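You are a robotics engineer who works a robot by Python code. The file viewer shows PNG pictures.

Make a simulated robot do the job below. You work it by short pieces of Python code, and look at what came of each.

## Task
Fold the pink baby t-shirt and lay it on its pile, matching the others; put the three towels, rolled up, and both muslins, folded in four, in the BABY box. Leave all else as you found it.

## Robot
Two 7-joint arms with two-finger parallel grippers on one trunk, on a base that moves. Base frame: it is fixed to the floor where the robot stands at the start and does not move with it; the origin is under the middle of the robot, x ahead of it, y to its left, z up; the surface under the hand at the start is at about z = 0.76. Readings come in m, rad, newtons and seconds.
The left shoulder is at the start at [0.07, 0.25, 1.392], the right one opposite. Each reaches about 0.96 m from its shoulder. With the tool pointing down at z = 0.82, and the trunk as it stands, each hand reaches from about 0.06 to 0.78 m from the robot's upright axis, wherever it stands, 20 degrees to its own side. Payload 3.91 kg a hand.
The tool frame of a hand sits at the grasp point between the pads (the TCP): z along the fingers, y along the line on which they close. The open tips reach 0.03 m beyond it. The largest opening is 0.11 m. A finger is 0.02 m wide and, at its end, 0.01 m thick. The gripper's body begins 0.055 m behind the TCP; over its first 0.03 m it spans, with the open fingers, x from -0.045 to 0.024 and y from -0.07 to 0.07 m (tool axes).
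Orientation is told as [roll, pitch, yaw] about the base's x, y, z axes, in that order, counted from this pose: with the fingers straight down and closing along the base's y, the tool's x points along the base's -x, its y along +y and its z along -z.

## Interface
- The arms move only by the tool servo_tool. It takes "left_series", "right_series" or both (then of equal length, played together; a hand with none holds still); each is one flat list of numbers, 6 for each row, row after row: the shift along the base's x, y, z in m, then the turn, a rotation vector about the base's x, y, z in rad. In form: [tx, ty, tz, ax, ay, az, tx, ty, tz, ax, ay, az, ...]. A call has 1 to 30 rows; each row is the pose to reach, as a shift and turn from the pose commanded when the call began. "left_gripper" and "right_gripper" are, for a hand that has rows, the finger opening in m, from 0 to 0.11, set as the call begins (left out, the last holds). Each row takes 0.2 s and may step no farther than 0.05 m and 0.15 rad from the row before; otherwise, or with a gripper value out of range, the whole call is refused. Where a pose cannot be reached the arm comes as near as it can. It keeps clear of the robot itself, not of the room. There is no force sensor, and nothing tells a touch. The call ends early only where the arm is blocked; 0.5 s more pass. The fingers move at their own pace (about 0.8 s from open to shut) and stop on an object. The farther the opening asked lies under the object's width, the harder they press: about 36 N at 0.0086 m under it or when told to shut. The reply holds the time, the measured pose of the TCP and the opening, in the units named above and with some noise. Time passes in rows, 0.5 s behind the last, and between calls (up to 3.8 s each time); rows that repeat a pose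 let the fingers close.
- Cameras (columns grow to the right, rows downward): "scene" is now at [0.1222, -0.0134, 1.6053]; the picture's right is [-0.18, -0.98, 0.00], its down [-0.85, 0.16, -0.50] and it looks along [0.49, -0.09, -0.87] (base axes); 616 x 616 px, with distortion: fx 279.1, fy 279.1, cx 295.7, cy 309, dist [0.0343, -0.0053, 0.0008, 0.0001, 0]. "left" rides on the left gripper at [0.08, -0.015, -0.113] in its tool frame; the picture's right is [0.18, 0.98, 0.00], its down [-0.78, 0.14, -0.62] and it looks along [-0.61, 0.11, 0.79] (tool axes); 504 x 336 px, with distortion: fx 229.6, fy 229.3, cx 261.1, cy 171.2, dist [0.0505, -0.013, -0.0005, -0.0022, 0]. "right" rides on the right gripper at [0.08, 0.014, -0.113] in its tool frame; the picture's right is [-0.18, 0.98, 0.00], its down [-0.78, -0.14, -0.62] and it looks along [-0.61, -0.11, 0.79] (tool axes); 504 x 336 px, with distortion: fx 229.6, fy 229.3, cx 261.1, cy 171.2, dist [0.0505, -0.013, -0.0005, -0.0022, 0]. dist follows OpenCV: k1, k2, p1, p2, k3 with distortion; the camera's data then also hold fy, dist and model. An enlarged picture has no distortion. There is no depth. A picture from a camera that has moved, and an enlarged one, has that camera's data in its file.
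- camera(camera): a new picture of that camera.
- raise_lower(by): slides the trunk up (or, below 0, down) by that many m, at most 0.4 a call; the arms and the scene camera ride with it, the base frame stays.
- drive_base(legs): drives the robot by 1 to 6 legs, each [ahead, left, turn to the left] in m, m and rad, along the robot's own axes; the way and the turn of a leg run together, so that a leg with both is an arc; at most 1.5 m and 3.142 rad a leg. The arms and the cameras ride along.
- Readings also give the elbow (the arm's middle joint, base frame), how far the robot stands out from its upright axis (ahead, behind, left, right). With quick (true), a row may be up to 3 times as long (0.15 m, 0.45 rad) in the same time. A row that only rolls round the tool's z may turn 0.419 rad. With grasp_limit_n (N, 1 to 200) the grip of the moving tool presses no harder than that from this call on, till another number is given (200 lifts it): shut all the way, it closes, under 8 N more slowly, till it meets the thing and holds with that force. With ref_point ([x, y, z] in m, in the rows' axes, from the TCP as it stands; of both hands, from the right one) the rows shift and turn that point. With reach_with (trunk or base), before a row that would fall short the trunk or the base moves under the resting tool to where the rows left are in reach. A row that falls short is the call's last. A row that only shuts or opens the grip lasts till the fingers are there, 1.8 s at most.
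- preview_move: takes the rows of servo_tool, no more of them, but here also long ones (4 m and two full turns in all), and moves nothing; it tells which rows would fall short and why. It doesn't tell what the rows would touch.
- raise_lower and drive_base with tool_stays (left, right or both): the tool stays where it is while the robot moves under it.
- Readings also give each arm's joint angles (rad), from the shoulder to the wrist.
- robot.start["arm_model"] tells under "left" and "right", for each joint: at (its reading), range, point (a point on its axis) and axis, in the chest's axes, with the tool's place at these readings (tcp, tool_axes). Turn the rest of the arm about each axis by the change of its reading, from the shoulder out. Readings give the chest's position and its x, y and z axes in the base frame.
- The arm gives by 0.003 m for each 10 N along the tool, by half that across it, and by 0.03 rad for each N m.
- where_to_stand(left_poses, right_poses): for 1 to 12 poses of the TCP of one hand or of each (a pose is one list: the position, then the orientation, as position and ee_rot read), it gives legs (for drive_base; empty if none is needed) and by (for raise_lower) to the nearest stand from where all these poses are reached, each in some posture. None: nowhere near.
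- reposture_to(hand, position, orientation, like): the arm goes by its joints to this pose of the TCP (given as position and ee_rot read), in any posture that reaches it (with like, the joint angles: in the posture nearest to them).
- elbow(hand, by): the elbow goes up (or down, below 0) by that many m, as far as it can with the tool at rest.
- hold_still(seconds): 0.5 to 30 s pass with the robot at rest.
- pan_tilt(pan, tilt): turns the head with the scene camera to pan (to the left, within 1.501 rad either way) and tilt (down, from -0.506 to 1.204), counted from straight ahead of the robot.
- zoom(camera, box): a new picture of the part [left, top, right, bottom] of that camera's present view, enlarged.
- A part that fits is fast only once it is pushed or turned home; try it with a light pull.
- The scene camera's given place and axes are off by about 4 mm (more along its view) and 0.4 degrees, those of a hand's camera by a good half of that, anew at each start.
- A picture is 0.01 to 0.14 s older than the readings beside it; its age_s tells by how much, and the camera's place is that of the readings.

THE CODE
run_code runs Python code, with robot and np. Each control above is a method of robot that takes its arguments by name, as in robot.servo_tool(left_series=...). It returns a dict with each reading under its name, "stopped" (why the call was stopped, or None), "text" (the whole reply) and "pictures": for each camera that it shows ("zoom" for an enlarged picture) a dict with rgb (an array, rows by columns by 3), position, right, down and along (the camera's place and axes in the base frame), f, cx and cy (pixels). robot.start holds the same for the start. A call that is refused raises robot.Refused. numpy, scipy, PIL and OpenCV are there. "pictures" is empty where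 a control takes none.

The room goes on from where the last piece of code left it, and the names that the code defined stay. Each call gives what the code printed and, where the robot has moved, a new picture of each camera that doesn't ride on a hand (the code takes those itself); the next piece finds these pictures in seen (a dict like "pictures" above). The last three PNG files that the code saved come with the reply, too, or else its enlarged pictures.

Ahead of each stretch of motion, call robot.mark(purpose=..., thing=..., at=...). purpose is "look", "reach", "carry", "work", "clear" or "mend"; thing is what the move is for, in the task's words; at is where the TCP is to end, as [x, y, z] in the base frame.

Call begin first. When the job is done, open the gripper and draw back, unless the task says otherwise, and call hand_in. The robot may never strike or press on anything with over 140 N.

Request:
begin()

```text
The code runs in /workdir/runs/start0.
time: 0.0
left_position: [0.5539, 0.1694, 1.0068]
left_ee_rot: [-0.002, 0.007, -0.005]
left_finger_gap: 0.1099
left_joint angles: [0.476, 0.29, -0.508, 1.752, 0.518, -2.012, 0.595]
left_elbow: [0.2628, 0.355, 1.0572]
right_position: [0.6162, -0.3201, 0.9688]
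right_ee_rot: [-0.002, -0.007, -0.004]
right_finger_gap: 0.1099
right_joint angles: [0.667, 0.67, -0.756, 1.497, 0.89, -1.632, 0.517]
right_elbow: [0.281, -0.4878, 1.148]
trunk travel left (down, up): [-0.827, 0.113]
robot x, y, heading: [0.0001, -0.0003, -0.001]
stands out: [0.67, 0.29, 0.43, 0.58]
chest position: [0.0051, -0.0007, 1.392]
chest axes: [[1.0, 0.0, -0.0037], [0.0, 1.0, 0.0006], [0.0037, -0.0006, 1.0]]
head pan, tilt: [-0.185, 1.044]
at 0 s; pictures: scene
```

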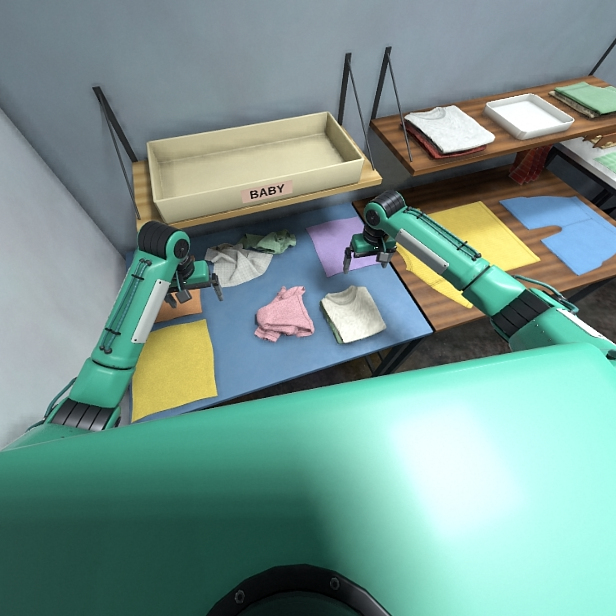

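```python
import json, cv2
from PIL import Image
print(robot.start.keys())
print({k:v for k,v in robot.start.items() if k not in('pictures','text')})
p=robot.start['pictures']['scene']
print({k:v for k,v in p.items() if k!='rgb'})
r=robot.zoom(camera='scene',box=[110,180,450,440])
print({k:v for k,v in r['pictures']['zoom'].items() if k!='rgb'}, r['pictures']['zoom']['rgb'].shape)
Image.fromarray(r['pictures']['zoom']['rgb']).save('a.png')
for c in ('left','right'):
    r=robot.camera(camera=c)
    Image.fromarray(r['pictures'][c]['rgb']).resize((1008,672)).save(c+'.png')
```

```text
dict_keys(['stopped', 'text', 'time', 'left_position', 'left_ee_rot', 'left_finger_gap', 'left_joint angles', 'left_elbow', 'right_position', 'right_ee_rot', 'right_finger_gap', 'right_joint angles', 'right_elbow', 'trunk travel left (down, up)', 'robot x, y, heading', 'stands out', 'chest position', 'chest axes', 'head pan, tilt', 'pictures', 'arm_model'])
{'stopped': None, 'time': 0.0, 'left_position': [0.5539, 0.1694, 1.0068], 'left_ee_rot': [-0.002, 0.007, -0.005], 'left_finger_gap': 0.1099, 'left_joint angles': [0.476, 0.29, -0.508, 1.752, 0.518, -2.012, 0.595], 'left_elbow': [0.2628, 0.355, 1.0572], 'right_position': [0.6162, -0.3201, 0.9688], 'right_ee_rot': [-0.002, -0.007, -0.004], 'right_finger_gap': 0.1099, 'right_joint angles': [0.667, 0.67, -0.756, 1.497, 0.89, -1.632, 0.517], 'right_elbow': [0.281, -0.4878, 1.148], 'trunk travel left (down, up)': [-0.827, 0.113], 'robot x, y, heading': [0.0001, -0.0003, -0.001], 'stands out': [0.67, 0.29, 0.43, 0.58], 'chest position': [0.0051, -0.0007, 1.392], 'chest axes': [[1.0, 0.0, -0.0037], [0.0, 1.0, 0.0006], [0.0037, -0.0006, 1.0]], 'head pan, tilt': [-0.185, 1.044], 'arm_model': {'left': {'at': [0.47665, 0.29025, -0.50841, 1.75161, 0.51854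, -2.01184, 0.59516], 'range': [[-1.15192, 2.96706], [-0.40143, 2.56563], [-2.56563, 2.56563], [0.03491, 2.51327], [-2.86234, 2.86234], [-2.00713, 2.00713], [-3.00197, 3.00197]], 'point': [[0.0649, 0.1753, 0.0005], [0.0649, 0.2509, 0.0004], [0.118, 0.2852, -0.1016], [0.2588, 0.3558, -0.3339], [0.3588, 0.2994, -0.2989], [0.5464, 0.171, -0.1911], [0.5465, 0.1709, -0.2461]], 'axis': [[0.0, -1.0, 0.0006], [0.8868, 0.0003, 0.4621], [-0.4427, -0.2857, 0.8499], [-0.3162, -0.8372, -0.4461], [-0.7458, 0.5101, -0.4286], [-0.5653, -0.8249, 0.0019], [-0.0006, 0.0026, 1.0]], 'slides': [False, False, False, False, False, False, False], 'tcp': [0.5465, 0.1705, -0.3811], 'tool_axes': [[-1.0, 0.0056, -0.0006], [0.0056, 1.0, -0.0026], [0.0006, -0.0026, -1.0]]}, 'right': {'at': [0.66654, 0.66986, -0.7559, 1.49732, 0.88925, -1.63153, 0.51679], 'range': [[-1.15192, 2.96706], [-0.40143, 2.56563], [-2.56563, 2.56563], [0.03491, 2.51327], [-2.86234, 2.86234], [-2.00713, 2.00713], [-3.00197, 3.00197]], 'point': [[0.0649, -0.1735, 0.0007], [0.0649, -0.2491, 0.0007], [0.1233, -0.3237, -0.0729], [0.2764, -0.4869, -0.2425], [0.3877, -0.4419, -0.2463], [0.6061, -0.3185, -0.2281], [0.6069, -0.3186, -0.2831]], 'axis': [[0.0, -1.0, 0.0006], [-0.7837, -0.0004, -0.6212], [0.487, -0.6212, -0.614], [0.257, -0.5699, 0.7805], [0.8683, 0.4908, 0.0725], [0.4914, -0.8709, 0.0094], [0.015, -0.0023, -0.9999]], 'slides': [False, False, False, False, False, False, False], 'tcp': [0.609, -0.3189, -0.4181], 'tool_axes': [[-0.9999, 0.003, -0.015], [0.003, 1.0, -0.0023], [0.015, -0.0023, -0.9999]]}}}
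{'position': array([ 0.1222, -0.0134,  1.6053]), 'right': array([-1.840e-01, -9.829e-01,  1.000e-04]), 'down': array([-0.8517,  0.1594, -0.4992]), 'along': array([ 0.4907, -0.0919, -0.8665]), 'f': 279.1, 'cx': 295.7, 'cy': 309.0, 'fy': 279.1, 'dist': array([ 0.0343, -0.0053,  0.0008,  0.0001,  0.    ]), 'model': 'radial', 'age_s': 0.033}
{'position': array([ 0.1222, -0.0134,  1.6053]), 'right': array([-1.840e-01, -9.829e-01,  1.000e-04]), 'down': array([-0.8517,  0.1594, -0.4992]), 'along': array([ 0.4907, -0.0919, -0.8665]), 'f': 511.7, 'cx': 335.8, 'cy': 306.4, 'age_s': 0.033} (616, 616, 3)
at 0 s; pictures: a.png, left.png, right.png
```

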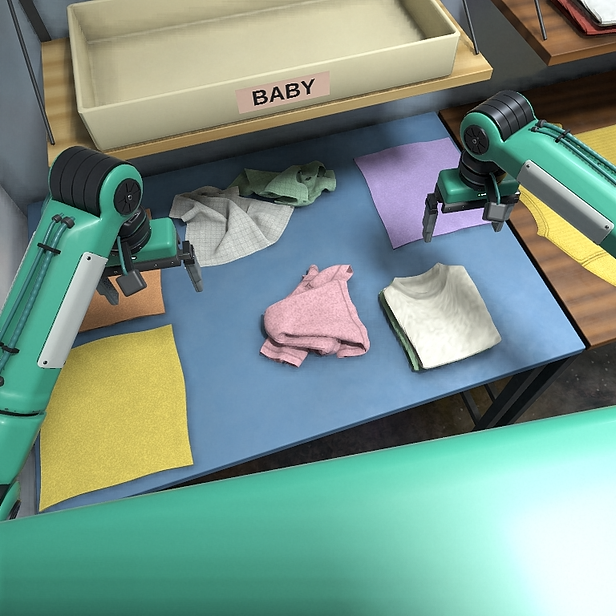

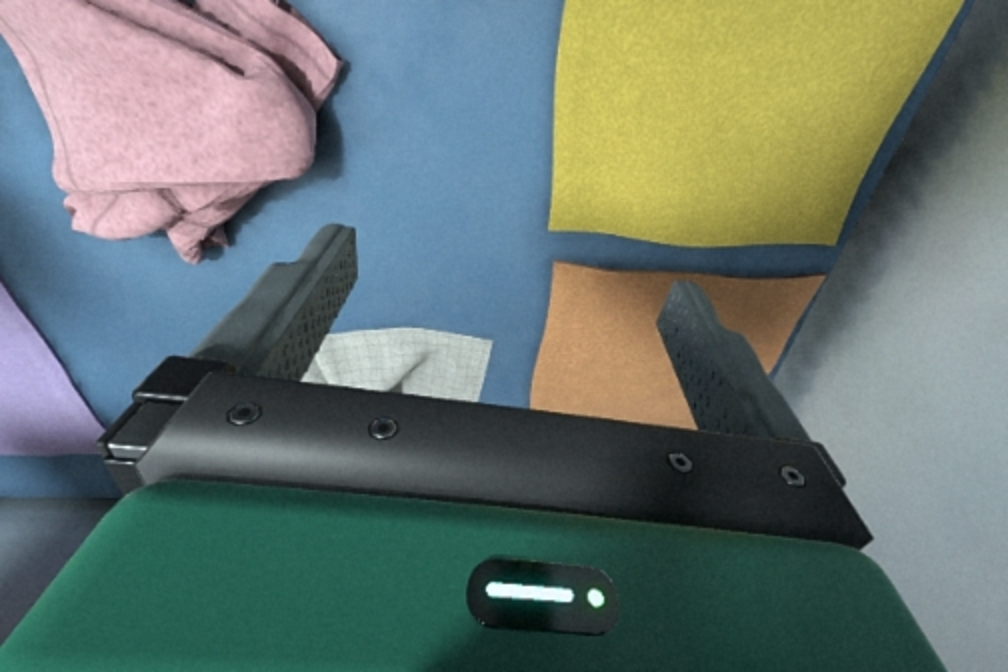

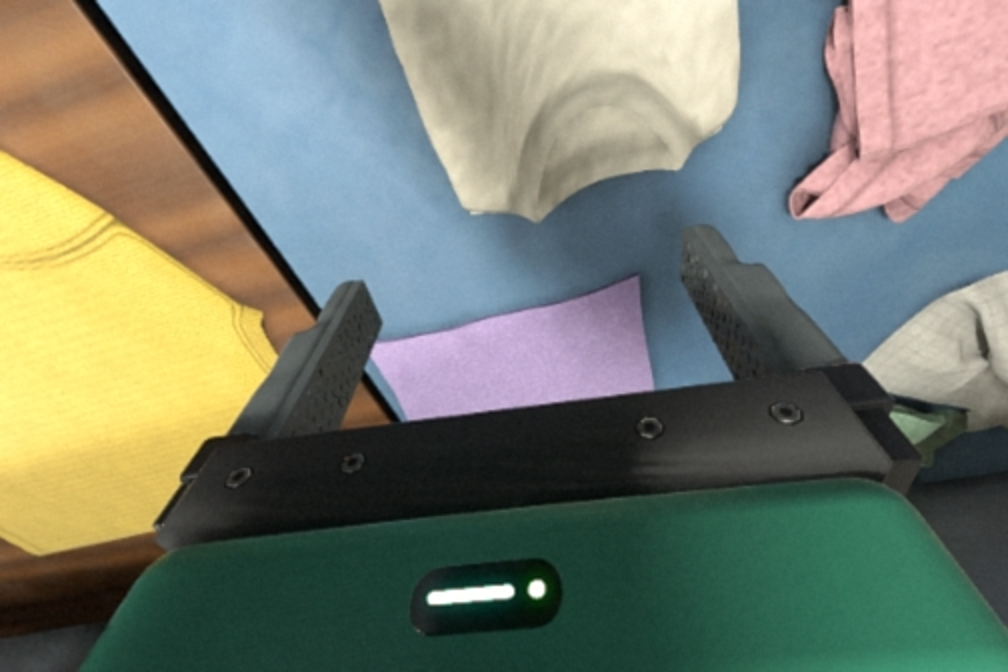

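```python
def zoom(box,name=None,cam='scene',size=1000):
    r=robot.zoom(camera=cam,box=[int(b) for b in box]); p=r['pictures']['zoom']
    if name:
        im=Image.fromarray(p['rgb']); s=size/max(im.size); im.resize((int(im.size[0]*s),int(im.size[1]*s)),Image.LANCZOS).save(name)
    return p
z1=zoom([240,265,330,355],'a.png')
z2=zoom([305,268,395,358],'b.png')
z3=zoom([195,200,305,310],'c.png')
```

```text
at 0 s; pictures: a.png, b.png, c.png
```

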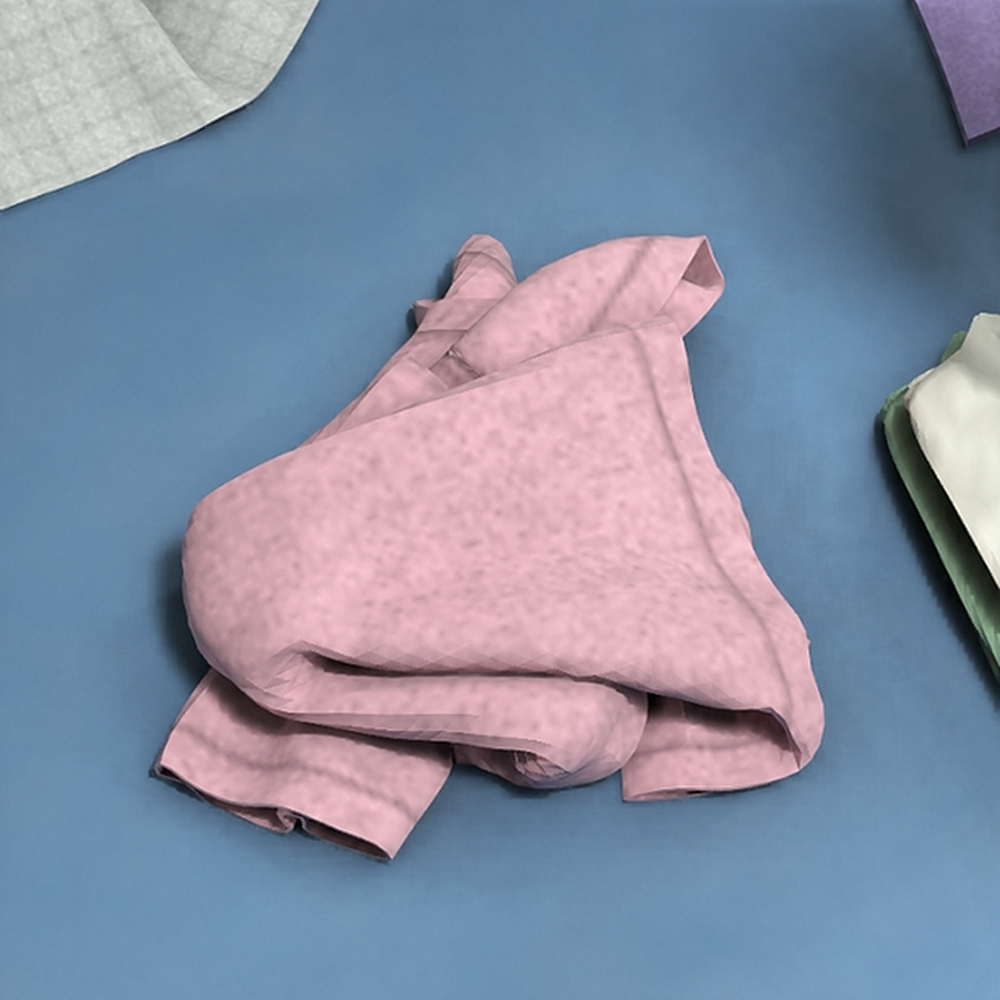

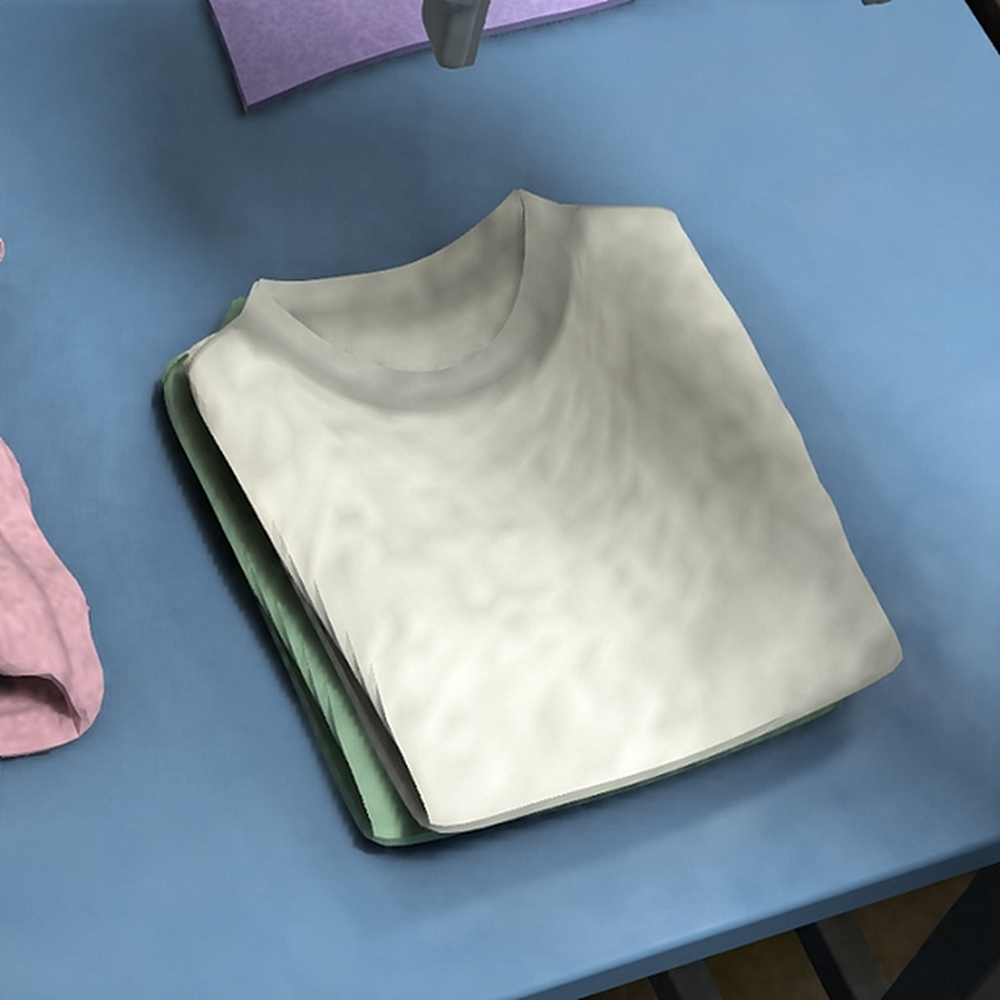

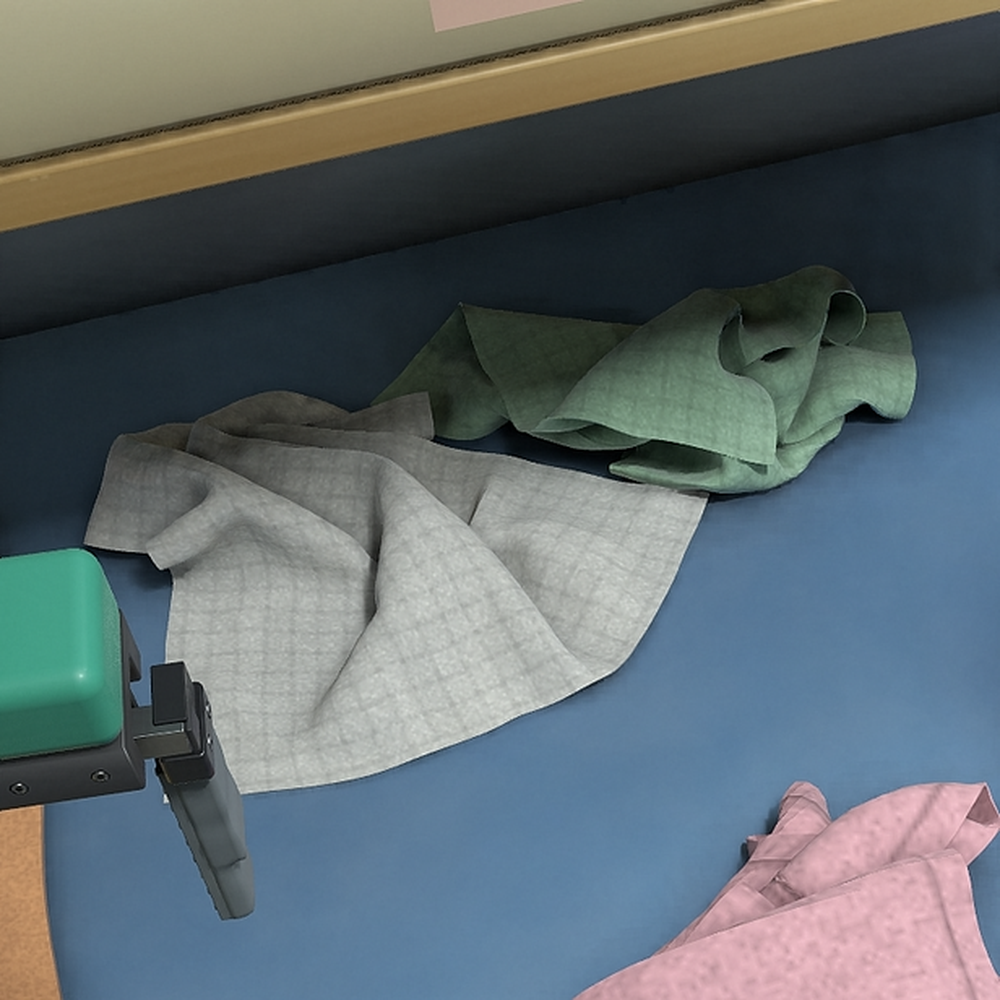

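```python
from PIL import ImageDraw
def proj(p,X):
    X=np.asarray(X,float); d=X-np.asarray(p['position'])
    x=d@np.asarray(p['right']); y=d@np.asarray(p['down']); z=d@np.asarray(p['along'])
    z=np.where(z<1e-3,1e-3,z)
    x=x/z;y=y/z
    if p.get('dist') is not None:
        k1,k2,p1,p2,k3=p['dist']; r2=np.minimum(x*x+y*y,3.5)
        f=1+k1*r2+k2*r2*r2+k3*r2**3
        x,y=x*f+2*p1*x*y+p2*(r2+2*x*x), y*f+p1*(r2+2*y*y)+2*p2*x*y
    return np.stack([p['f']*x+p['cx'],p.get('fy',p['f'])*y+p['cy']],-1)
def ray(p,u,v):
    if p.get('dist') is not None:
        K=np.array([[p['f'],0,p['cx']],[0,p.get('fy',p['f']),p['cy']],[0,0,1]])
        x,y=cv2.undistortPoints(np.array([[[u,v]]],float),K,np.asarray(p['dist'],float))[0,0]
    else:
        x=(u-p['cx'])/p['f']; y=(v-p['cy'])/p['f']
    d=x*np.asarray(p['right'])+y*np.asarray(p['down'])+np.asarray(p['along'])
    return d/np.linalg.norm(d)
def bp(p,u,v,z=0.76):
    d=ray(p,u,v); o=np.asarray(p['position']); return o+d*(z-o[2])/d[2]
def tri(*obs):
    A=np.zeros((3,3));b=np.zeros(3)
    for p,u,v in obs:
        d=ray(p,u,v);M=np.eye(3)-np.outer(d,d);A+=M;b+=M@np.asarray(p['position'])
    X=np.linalg.solve(A,b)
    return X,[float(np.linalg.norm(np.cross(X-np.asarray(p['position']),ray(p,u,v)))) for p,u,v in obs]
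def ortho(p,xr,yr,z=0.76,name=None,size=1100,grid=0.05,pts=None):
    res=max(xr[1]-xr[0],yr[1]-yr[0])/size
    H=int((xr[1]-xr[0])/res);W=int((yr[1]-yr[0])/res)
    xs=xr[1]-(np.arange(H)+.5)*res; ys=yr[1]-(np.arange(W)+.5)*res
    X=np.stack([xs[:,None]+0*ys[None],0*xs[:,None]+ys[None],np.full((H,W),z)],-1)
    uv=proj(p,X).astype(np.float32)
    im=cv2.remap(np.ascontiguousarray(p['rgb']),uv[...,0],uv[...,1],cv2.INTER_CUBIC)
    raw=im.copy()
    I=Image.fromarray(im).convert('RGBA');O=Image.new('RGBA',I.size,(0,0,0,0));D=ImageDraw.Draw(O)
    if grid:
        for x in np.arange(np.ceil(xr[0]/grid)*grid,xr[1],grid):
            r=(xr[1]-x)/res;D.line([(0,r),(W,r)],fill=(255,255,255,60));D.text((2,r-11),'%.2f'%x,fill=(255,255,0,255))
        for y in np.arange(np.ceil(yr[0]/grid)*grid,yr[1],grid):
            c=(yr[1]-y)/res;D.line([(c,0),(c,H)],fill=(255,255,255,60));D.text((c+2,2),'%.2f'%y,fill=(255,255,0,255))
    if pts is not None:
        for q in pts:
            r=(xr[1]-q[0])/res;c=(yr[1]-q[1])/res;D.ellipse([c-4,r-4,c+4,r+4],outline=(255,0,0,255),width=2)
    I=Image.alpha_composite(I,O).convert('RGB')
    if name:I.save(name)
    return raw
S0=robot.start['pictures']['scene']
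L0=robot.camera(camera='left')['pictures']['left'];R0=robot.camera(camera='right')['pictures']['right']
Z0=zoom([110,180,450,440])
ortho(Z0,(0.25,1.1),(-0.65,0.65),name='a.png',size=1400)
# table height by triangulation
print('yellow far right corner',tri((Z0,171.5,324.5),(L0,548/2,230/2)))
print('orange near right corner',tri((Z0,165,312.5),(L0,553/2,262/2)))
print('purple near left corner',tri((Z0,394,248),(R0,640/2,276/2)))
zoom([100,60,400,260],'b.png')
zoom([370,40,616,290],'c.png')
```

```text
yellow far right corner (array([0.6384535 , 0.2113182 , 0.73042305]), [0.0029740769645245856, 0.0029740769645245748])
orange near right corner (array([0.66626634, 0.22207065, 0.734012  ]), [0.0035241441276250294, 0.003524144127624991])
purple near left corner (array([ 0.73152769, -0.24769959,  0.75102261]), [0.009095532392113978, 0.009095532392114001])
at 0 s; pictures: a.png, b.png, c.png
```

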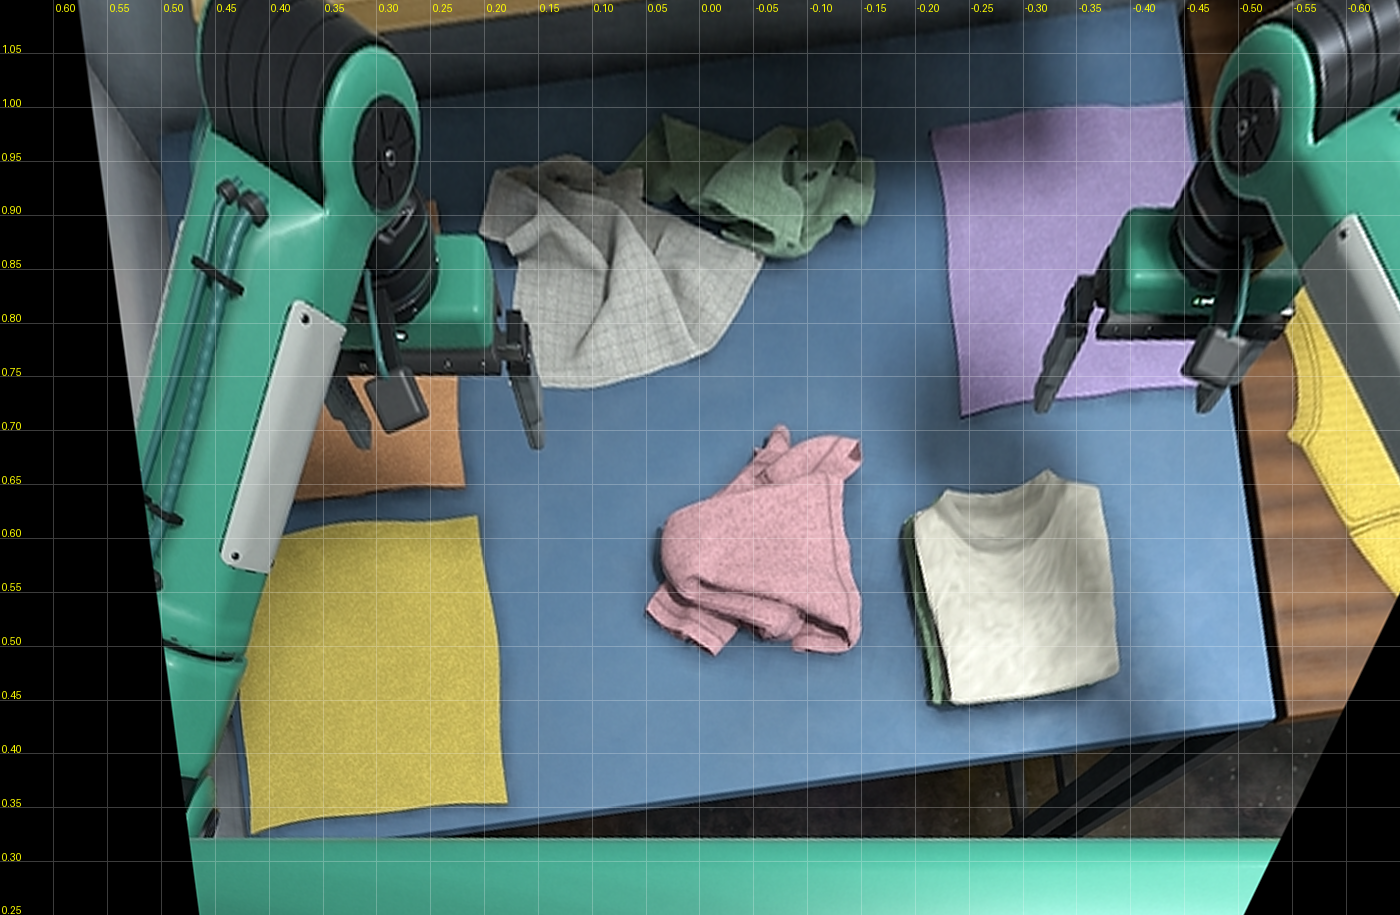

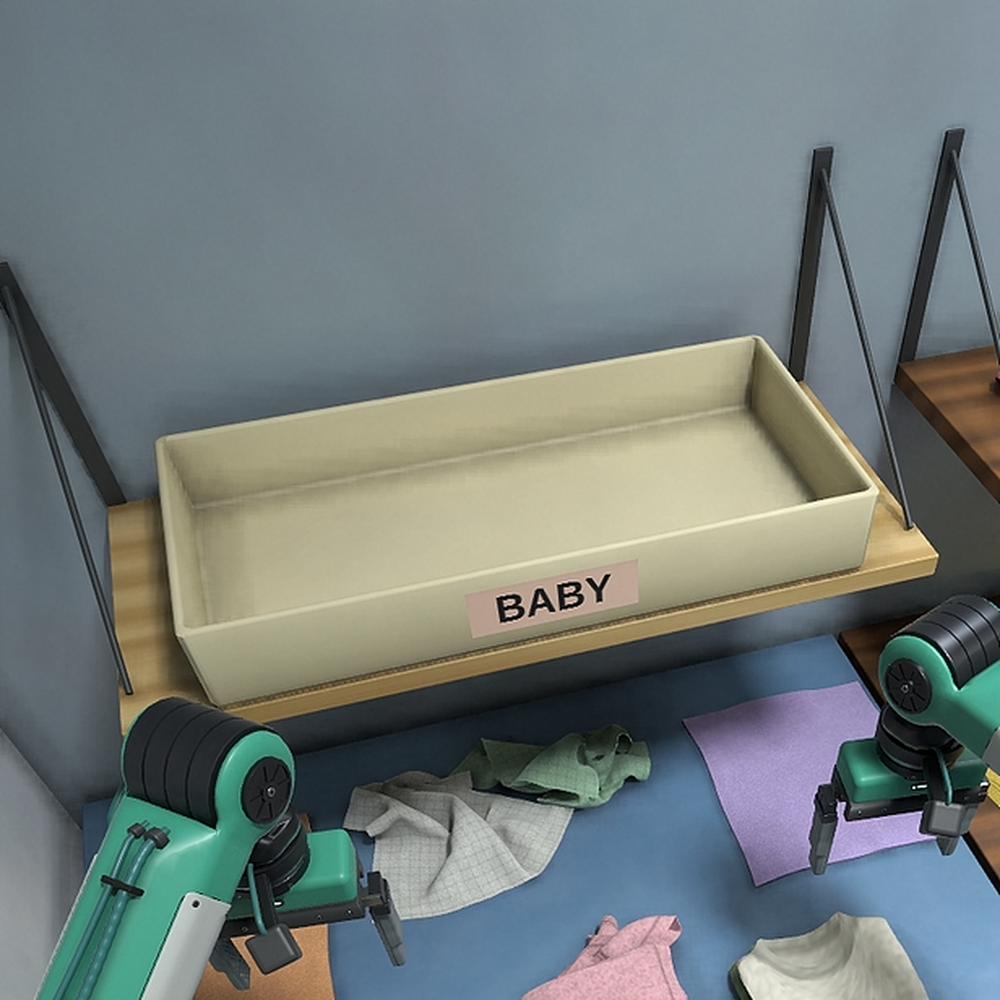

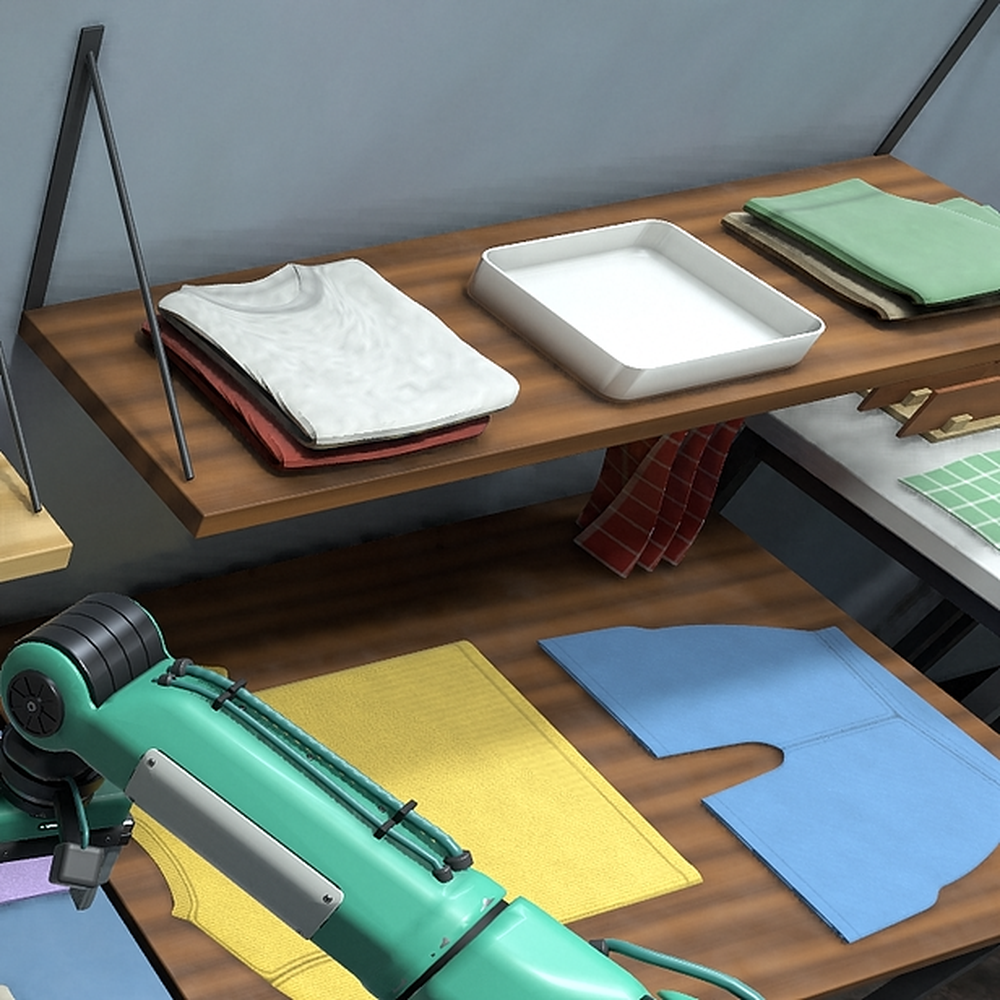

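```python
def zp(box,cam='scene'):
    return robot.zoom(camera=cam,box=[int(b) for b in box])['pictures']['zoom']
def show(ps,name,size=500,cols=3):
    ims=[]
    for p in ps:
        im=Image.fromarray(p['rgb']).convert('RGB'); D=ImageDraw.Draw(im)
        for k in range(0,im.size[0],50):
            D.line([(k,0),(k,6)],fill=(255,255,0)); D.text((k+2,6),str(k),fill=(255,255,0))
        for k in range(0,im.size[1],50):
            D.line([(0,k),(6,k)],fill=(255,255,0)); D.text((8,k),str(k),fill=(255,255,0))
        ims.append(im)
    w=max(i.size[0] for i in ims);h=max(i.size[1] for i in ims);rows=(len(ims)+cols-1)//cols
    M=Image.new('RGB',(w*min(cols,len(ims)),h*rows))
    for k,i in enumerate(ims):M.paste(i,((k%cols)*w,(k//cols)*h))
    M.save(name)
for nm,p in (('a.png',L0),('b.png',R0)):
    ortho(p,(0.25,1.1),(-0.65,0.65),name=nm,size=1400)
ZB=zoom([80,40,400,360],'c.png',size=1232)
print(ZB['rgb'].shape)
```

```text
(616, 616, 3)
at 0 s; pictures: a.png, b.png, c.png
```

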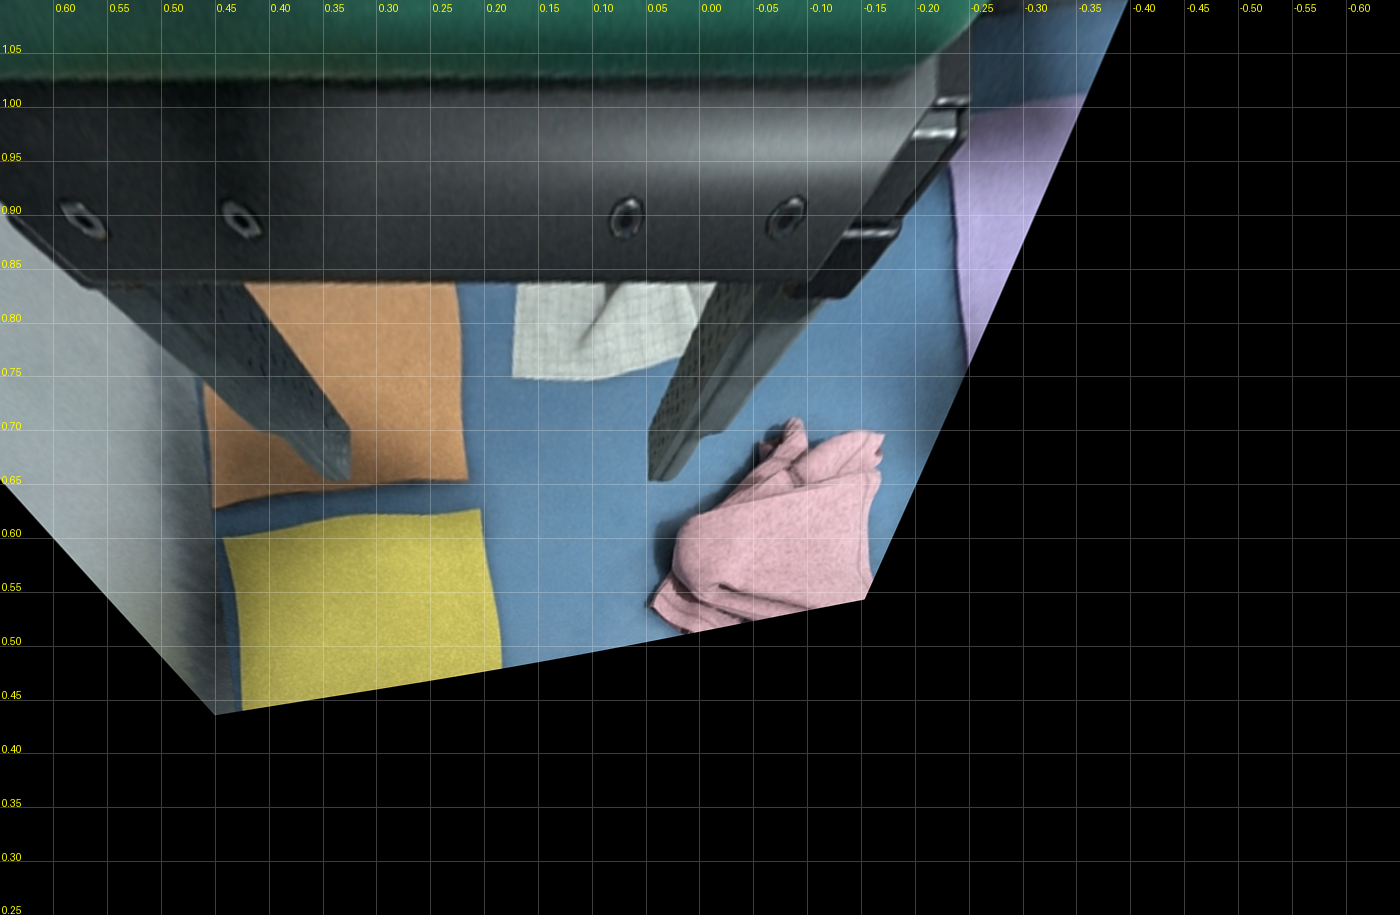

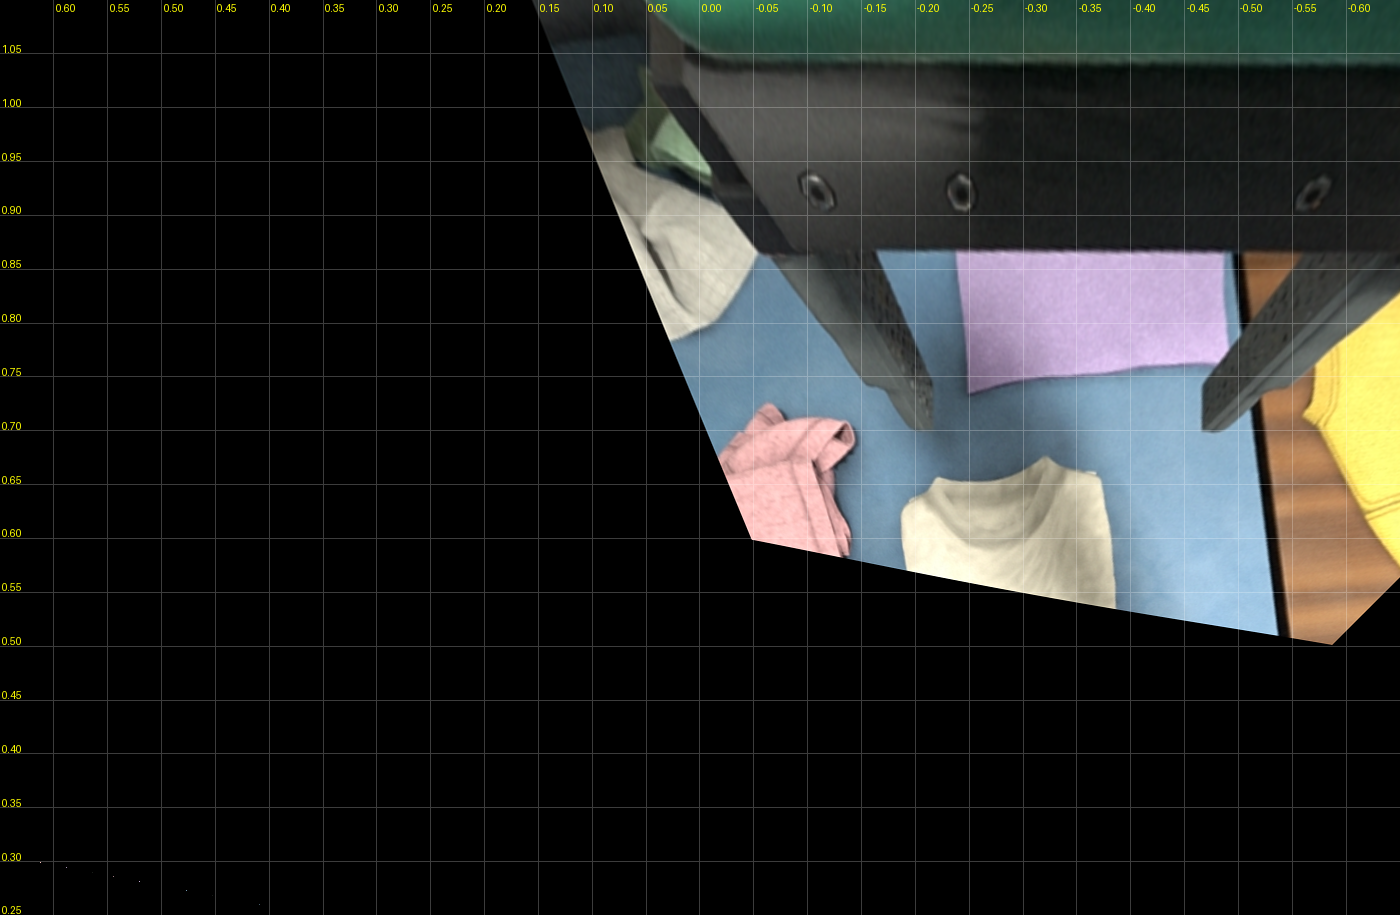

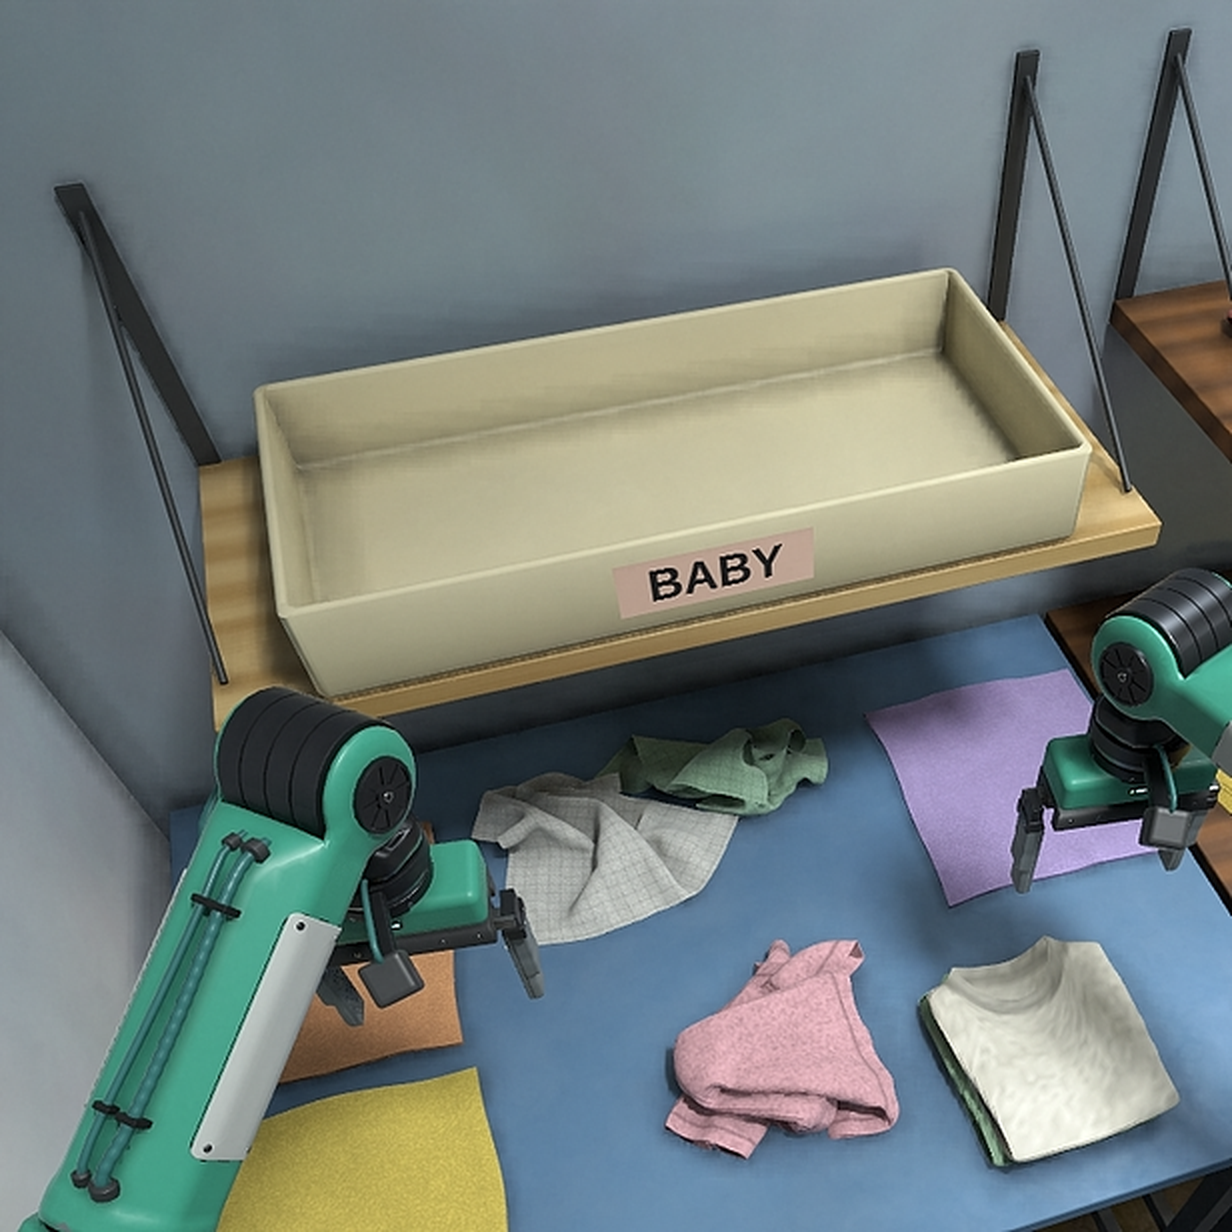

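```python
h=lambda u,v:(u/2,v/2)
A=bp(ZB,*h(171,810),0.755);B=bp(ZB,*h(1040,615),0.755)
print('rear table',A,B)
C=bp(Z0,585,347,0.755);Dd=bp(Z0,130,497,0.755);print('front',C,Dd)
th=np.arctan2(B[0]-A[0],A[1]-B[1]);print(th,np.arctan2(C[0]-Dd[0],Dd[1]-C[1]))
TH=0.128
U=np.array([np.cos(TH),np.sin(TH),0]);V=np.array([-np.sin(TH),np.cos(TH),0])
for q in(A,B,C,Dd):print(q@U,q@V)
def onU(p,u,v,uu):
    d=ray(p,u,v);o=np.asarray(p['position']);return o+d*(uu-o@U)/(d@U)
uvz=lambda X:np.round([X@U,X@V,X[2]],3)
for uu in (1.04,1.06,1.08):
    print('wall',uu)
    a=onU(ZB,*h(199,466),uu);b=onU(ZB,*h(1005,320),uu);print(uvz(a),uvz(b))
    zs=(a[2]+b[2])/2
    print(' shelf front',uvz(bp(ZB,*h(1160,521),zs)),uvz(bp(ZB,*h(214,730),zs)))
    f1=bp(ZB,*h(326,697),zs);f2=bp(ZB,*h(1074,534),zs);print(' box front bottom',uvz(f1),uvz(f2))
    t1=onU(ZB,*h(279,617),f1@U);t2=onU(ZB,*h(1090,449),f2@U);print(' box front top',uvz(t1),uvz(t2))
    zt=(t1[2]+t2[2])/2
    print(' box rear top',uvz(bp(ZB,*h(255,388),zt)),uvz(bp(ZB,*h(953,267),zt)))
    print(' shelf under',uvz(onU(ZB,*h(1157,545),bp(ZB,*h(1160,521),zs)@U)))
    print(' corner of walls',uvz(onU(ZB,*h(0,632),uu)),uvz(onU(ZB,*h(168,840),uu)))
```

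```text
rear table [0.97929408 0.50504926 0.755     ] [ 1.09955148 -0.44624835  0.755     ]
front [ 0.4351898  -0.53699368  0.755     ] [0.32212103 0.27969356 0.755     ]
0.1257470678294549 0.13757351088936867
1.0357525692454088 0.3759099079276465
1.0335923051693159 -0.5829562529723274
0.36308193394627747 -0.5881529370191363
0.35518891348041703 0.2362864372362717
wall 1.04
[1.04  0.19  1.085] [ 1.04  -0.491  1.086]
 shelf front [ 0.746 -0.495  1.086] [0.742 0.19  1.086]
 box front bottom [0.75  0.118 1.086] [ 0.752 -0.427  1.086]
 box front top [0.75  0.121 1.151] [ 0.752 -0.425  1.152]
 box rear top [1.007 0.12  1.152] [ 1.01  -0.424  1.152]
 shelf under [ 0.746 -0.499  1.064]
 corner of walls [1.04 0.4  0.98] [1.04  0.4   0.712]
wall 1.06
[1.06  0.195 1.074] [ 1.06  -0.502  1.075]
 shelf front [ 0.76  -0.505  1.074] [0.755 0.195 1.074]
 box front bottom [0.764 0.121 1.074] [ 0.766 -0.436  1.074]
 box front top [0.764 0.124 1.141] [ 0.766 -0.434  1.142]
 box rear top [1.026 0.123 1.142] [ 1.029 -0.432  1.142]
 shelf under [ 0.76  -0.509  1.053]
 corner of walls [1.06  0.41  0.967] [1.06  0.41  0.693]
wall 1.08
[1.08  0.199 1.063] [ 1.08  -0.512  1.063]
 shelf front [ 0.774 -0.515  1.063] [0.769 0.2   1.063]
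 box front bottom [0.778 0.124 1.063] [ 0.78  -0.445  1.063]
 box front top [0.778 0.127 1.131] [ 0.78  -0.442  1.132]
 box rear top [1.046 0.127 1.132] [ 1.048 -0.441  1.132]
 shelf under [ 0.774 -0.519  1.041]
 corner of walls [1.08  0.419 0.953] [1.08  0.419 0.673]
at 0 s; pictures: none, as the robot has not moved
```

```python
zoom([0,250,220,470],'a.png')
pl=zoom([0,0,190,140],'b.png',cam='left')
pr=zoom([370,0,504,134],'c.png',cam='right')
print(pl['rgb'].shape,pr['rgb'].shape)
```

```text
(332, 504, 3) (332, 504, 3)
at 0 s; pictures: a.png, b.png, c.png
```

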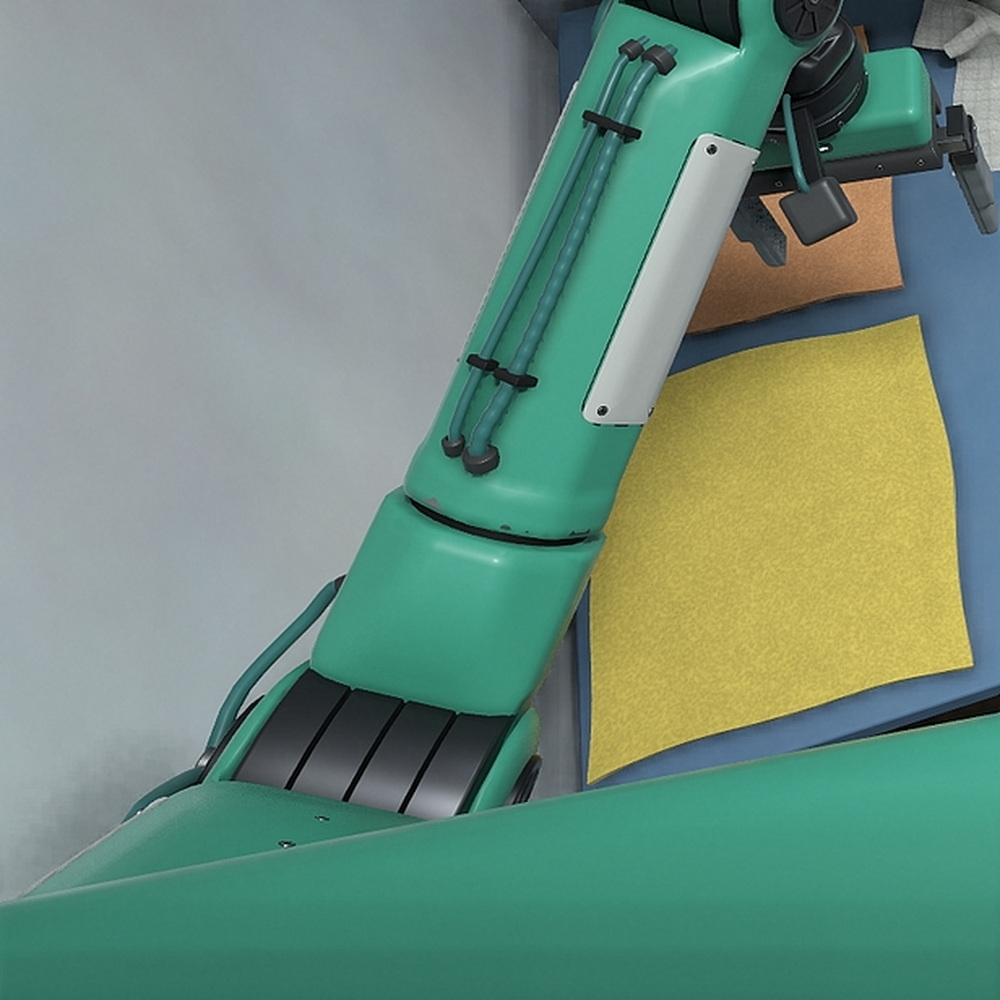

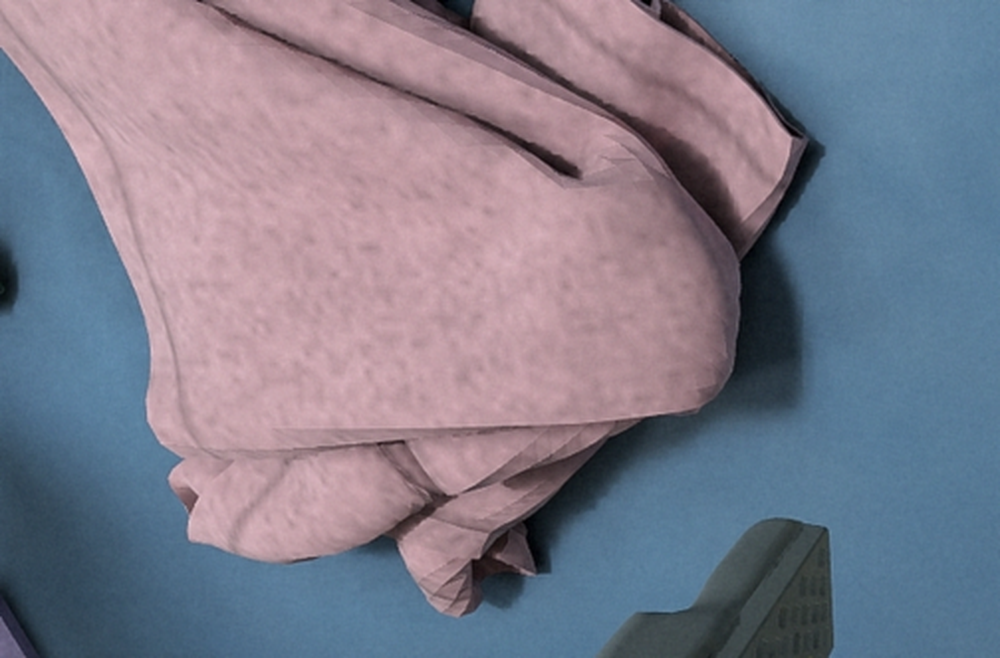

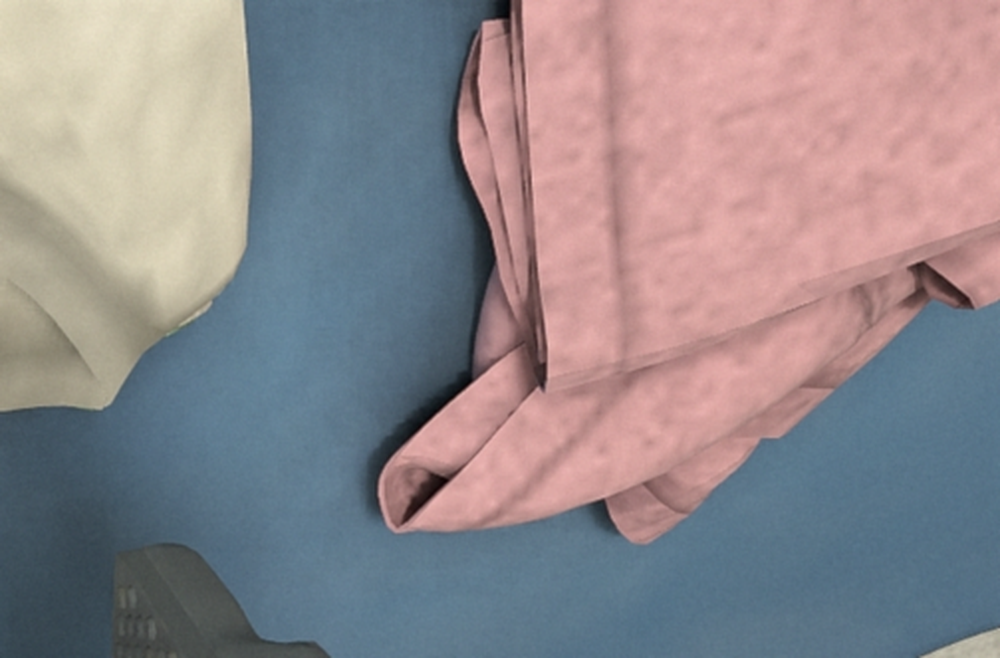

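```python
from scipy.spatial.transform import Rotation as Rot, Slerp
from scipy.optimize import least_squares
AM=robot.start['arm_model']
def fk(hand,q):
    m=AM[hand];R=np.eye(3);t=np.zeros(3);pts=[]
    for i in range(7):
        p=np.array(m['point'][i]);a=np.array(m['axis'][i]);a=a/np.linalg.norm(a)
        pts.append(R@p+t)
        Ri=Rot.from_rotvec(a*(q[i]-m['at'][i])).as_matrix()
        t=R@(p-Ri@p)+t;R=R@Ri
    return R@np.array(m['tcp'])+t,R@np.array(m['tool_axes']).T,np.array(pts)
for hnd in('left','right'):
    m=AM[hnd];P=np.array(m['point']);print(np.linalg.norm(P[3]-P[1]),np.linalg.norm(P[5]-P[3]),np.linalg.norm(P[5]-np.array(m['tcp'])))
r=robot.preview_move(left_series=[0,-0.1,-0.1,0,0,0, 0,-0.15,-0.2,0,0,0])
print(r)
r=robot.where_to_stand(left_poses=[[0.55,0.05,0.79,0,0,0]],right_poses=[[0.68,-0.14,0.79,0,0,0]]);print(r)
print('shelf2 corner',uvz(bp(S0,412,170,1.08)),uvz(bp(S0,371,121,1.08)))
```

```text
0.4004468878640462 0.37048163247319027 0.19000068420929436
0.40053380631352453 0.37049697704569734 0.190022551293261
{'stopped': None, 'text': 'every row is in reach', 'every row is in reach': '', 'pictures': {}}
{'stopped': None, 'text': 'legs: [[0.075, 0.0, 0.0]]\nby: -0.2', 'legs': [[0.075, 0.0, 0.0]], 'by': -0.2, 'pictures': {}}
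shelf2 corner [ 0.758 -0.601  1.08 ] [ 1.043 -0.602  1.08 ]
at 0 s; pictures: scene
```

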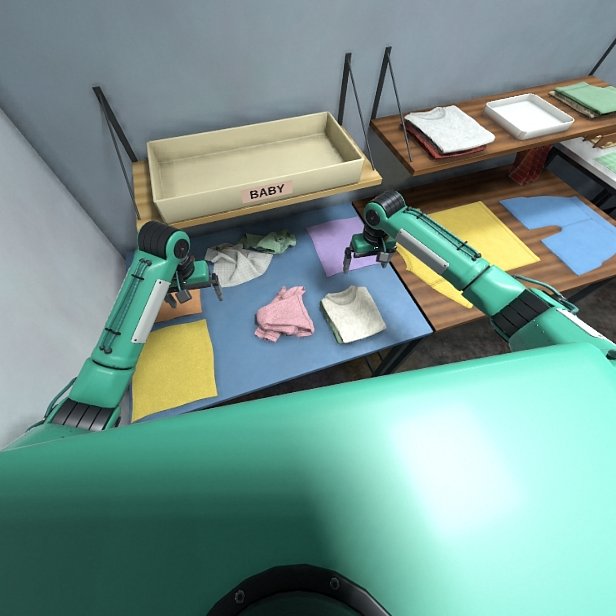

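```python
RT=Rot.from_euler('z',TH)
def W(u,v,z): return u*U+v*V+np.array([0,0,z])
def T(X):
    X=np.asarray(X);return np.array([X@U,X@V,X[2]])
LOG=[]
def st(r,pr=True):
    global LAST
    LAST=r
    if pr:
        s='t=%.1f '%r['time']
        for hd in('left','right'):
            s+='| %s %s gap %.4f el %s '%(hd[0].upper(),np.round(T(r[hd+'_position']),4),r[hd+'_finger_gap'],np.round(T(r[hd+'_elbow']),2))
        if r.get('stopped'): s+=' STOPPED: '+str(r['stopped'])
        print(s)
robot.mark(purpose='reach',thing='pink baby t-shirt',at=[0.61,0.10,1.0])
tg=W(0.04,-0.14,0);a=TH/2
leg=[tg[0]*np.cos(a)+tg[1]*np.sin(a),-tg[0]*np.sin(a)+tg[1]*np.cos(a),TH]
r=robot.drive_base(legs=[leg]);print(r['text']);st(r)
```

```text
time: 1.8
left_position: [0.5856, 0.106, 1.0069]
left_ee_rot: [0.0, 0.009, 0.124]
left_finger_gap: 0.1099
left_joint angles: [0.478, 0.29, -0.51, 1.751, 0.518, -2.014, 0.595]
left_elbow: [0.2732, 0.2539, 1.0579]
right_position: [0.7103, -0.3706, 0.9681]
right_ee_rot: [0.0, -0.005, 0.127]
right_finger_gap: 0.1099
right_joint angles: [0.667, 0.67, -0.756, 1.496, 0.89, -1.632, 0.517]
right_elbow: [0.3991, -0.5791, 1.148]
trunk travel left (down, up): [-0.827, 0.113]
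robot x, y, heading: [0.0546, -0.1318, 0.126]
stands out: [0.67, 0.29, 0.43, 0.58]
chest position: [0.0634, -0.1333, 1.3918]
chest axes: [[0.9916, 0.1293, -0.0041], [-0.1293, 0.9916, 0.0017], [0.0042, -0.0011, 1.0]]
head pan, tilt: [-0.185, 1.044]
t=1.8 | L [0.5943 0.0304 1.0069] gap 0.1099 el [0.3  0.22 1.06] | R [ 0.6572 -0.4582  0.9681] gap 0.1099 el [ 0.32 -0.63  1.15]
at 2 s; pictures: scene
```

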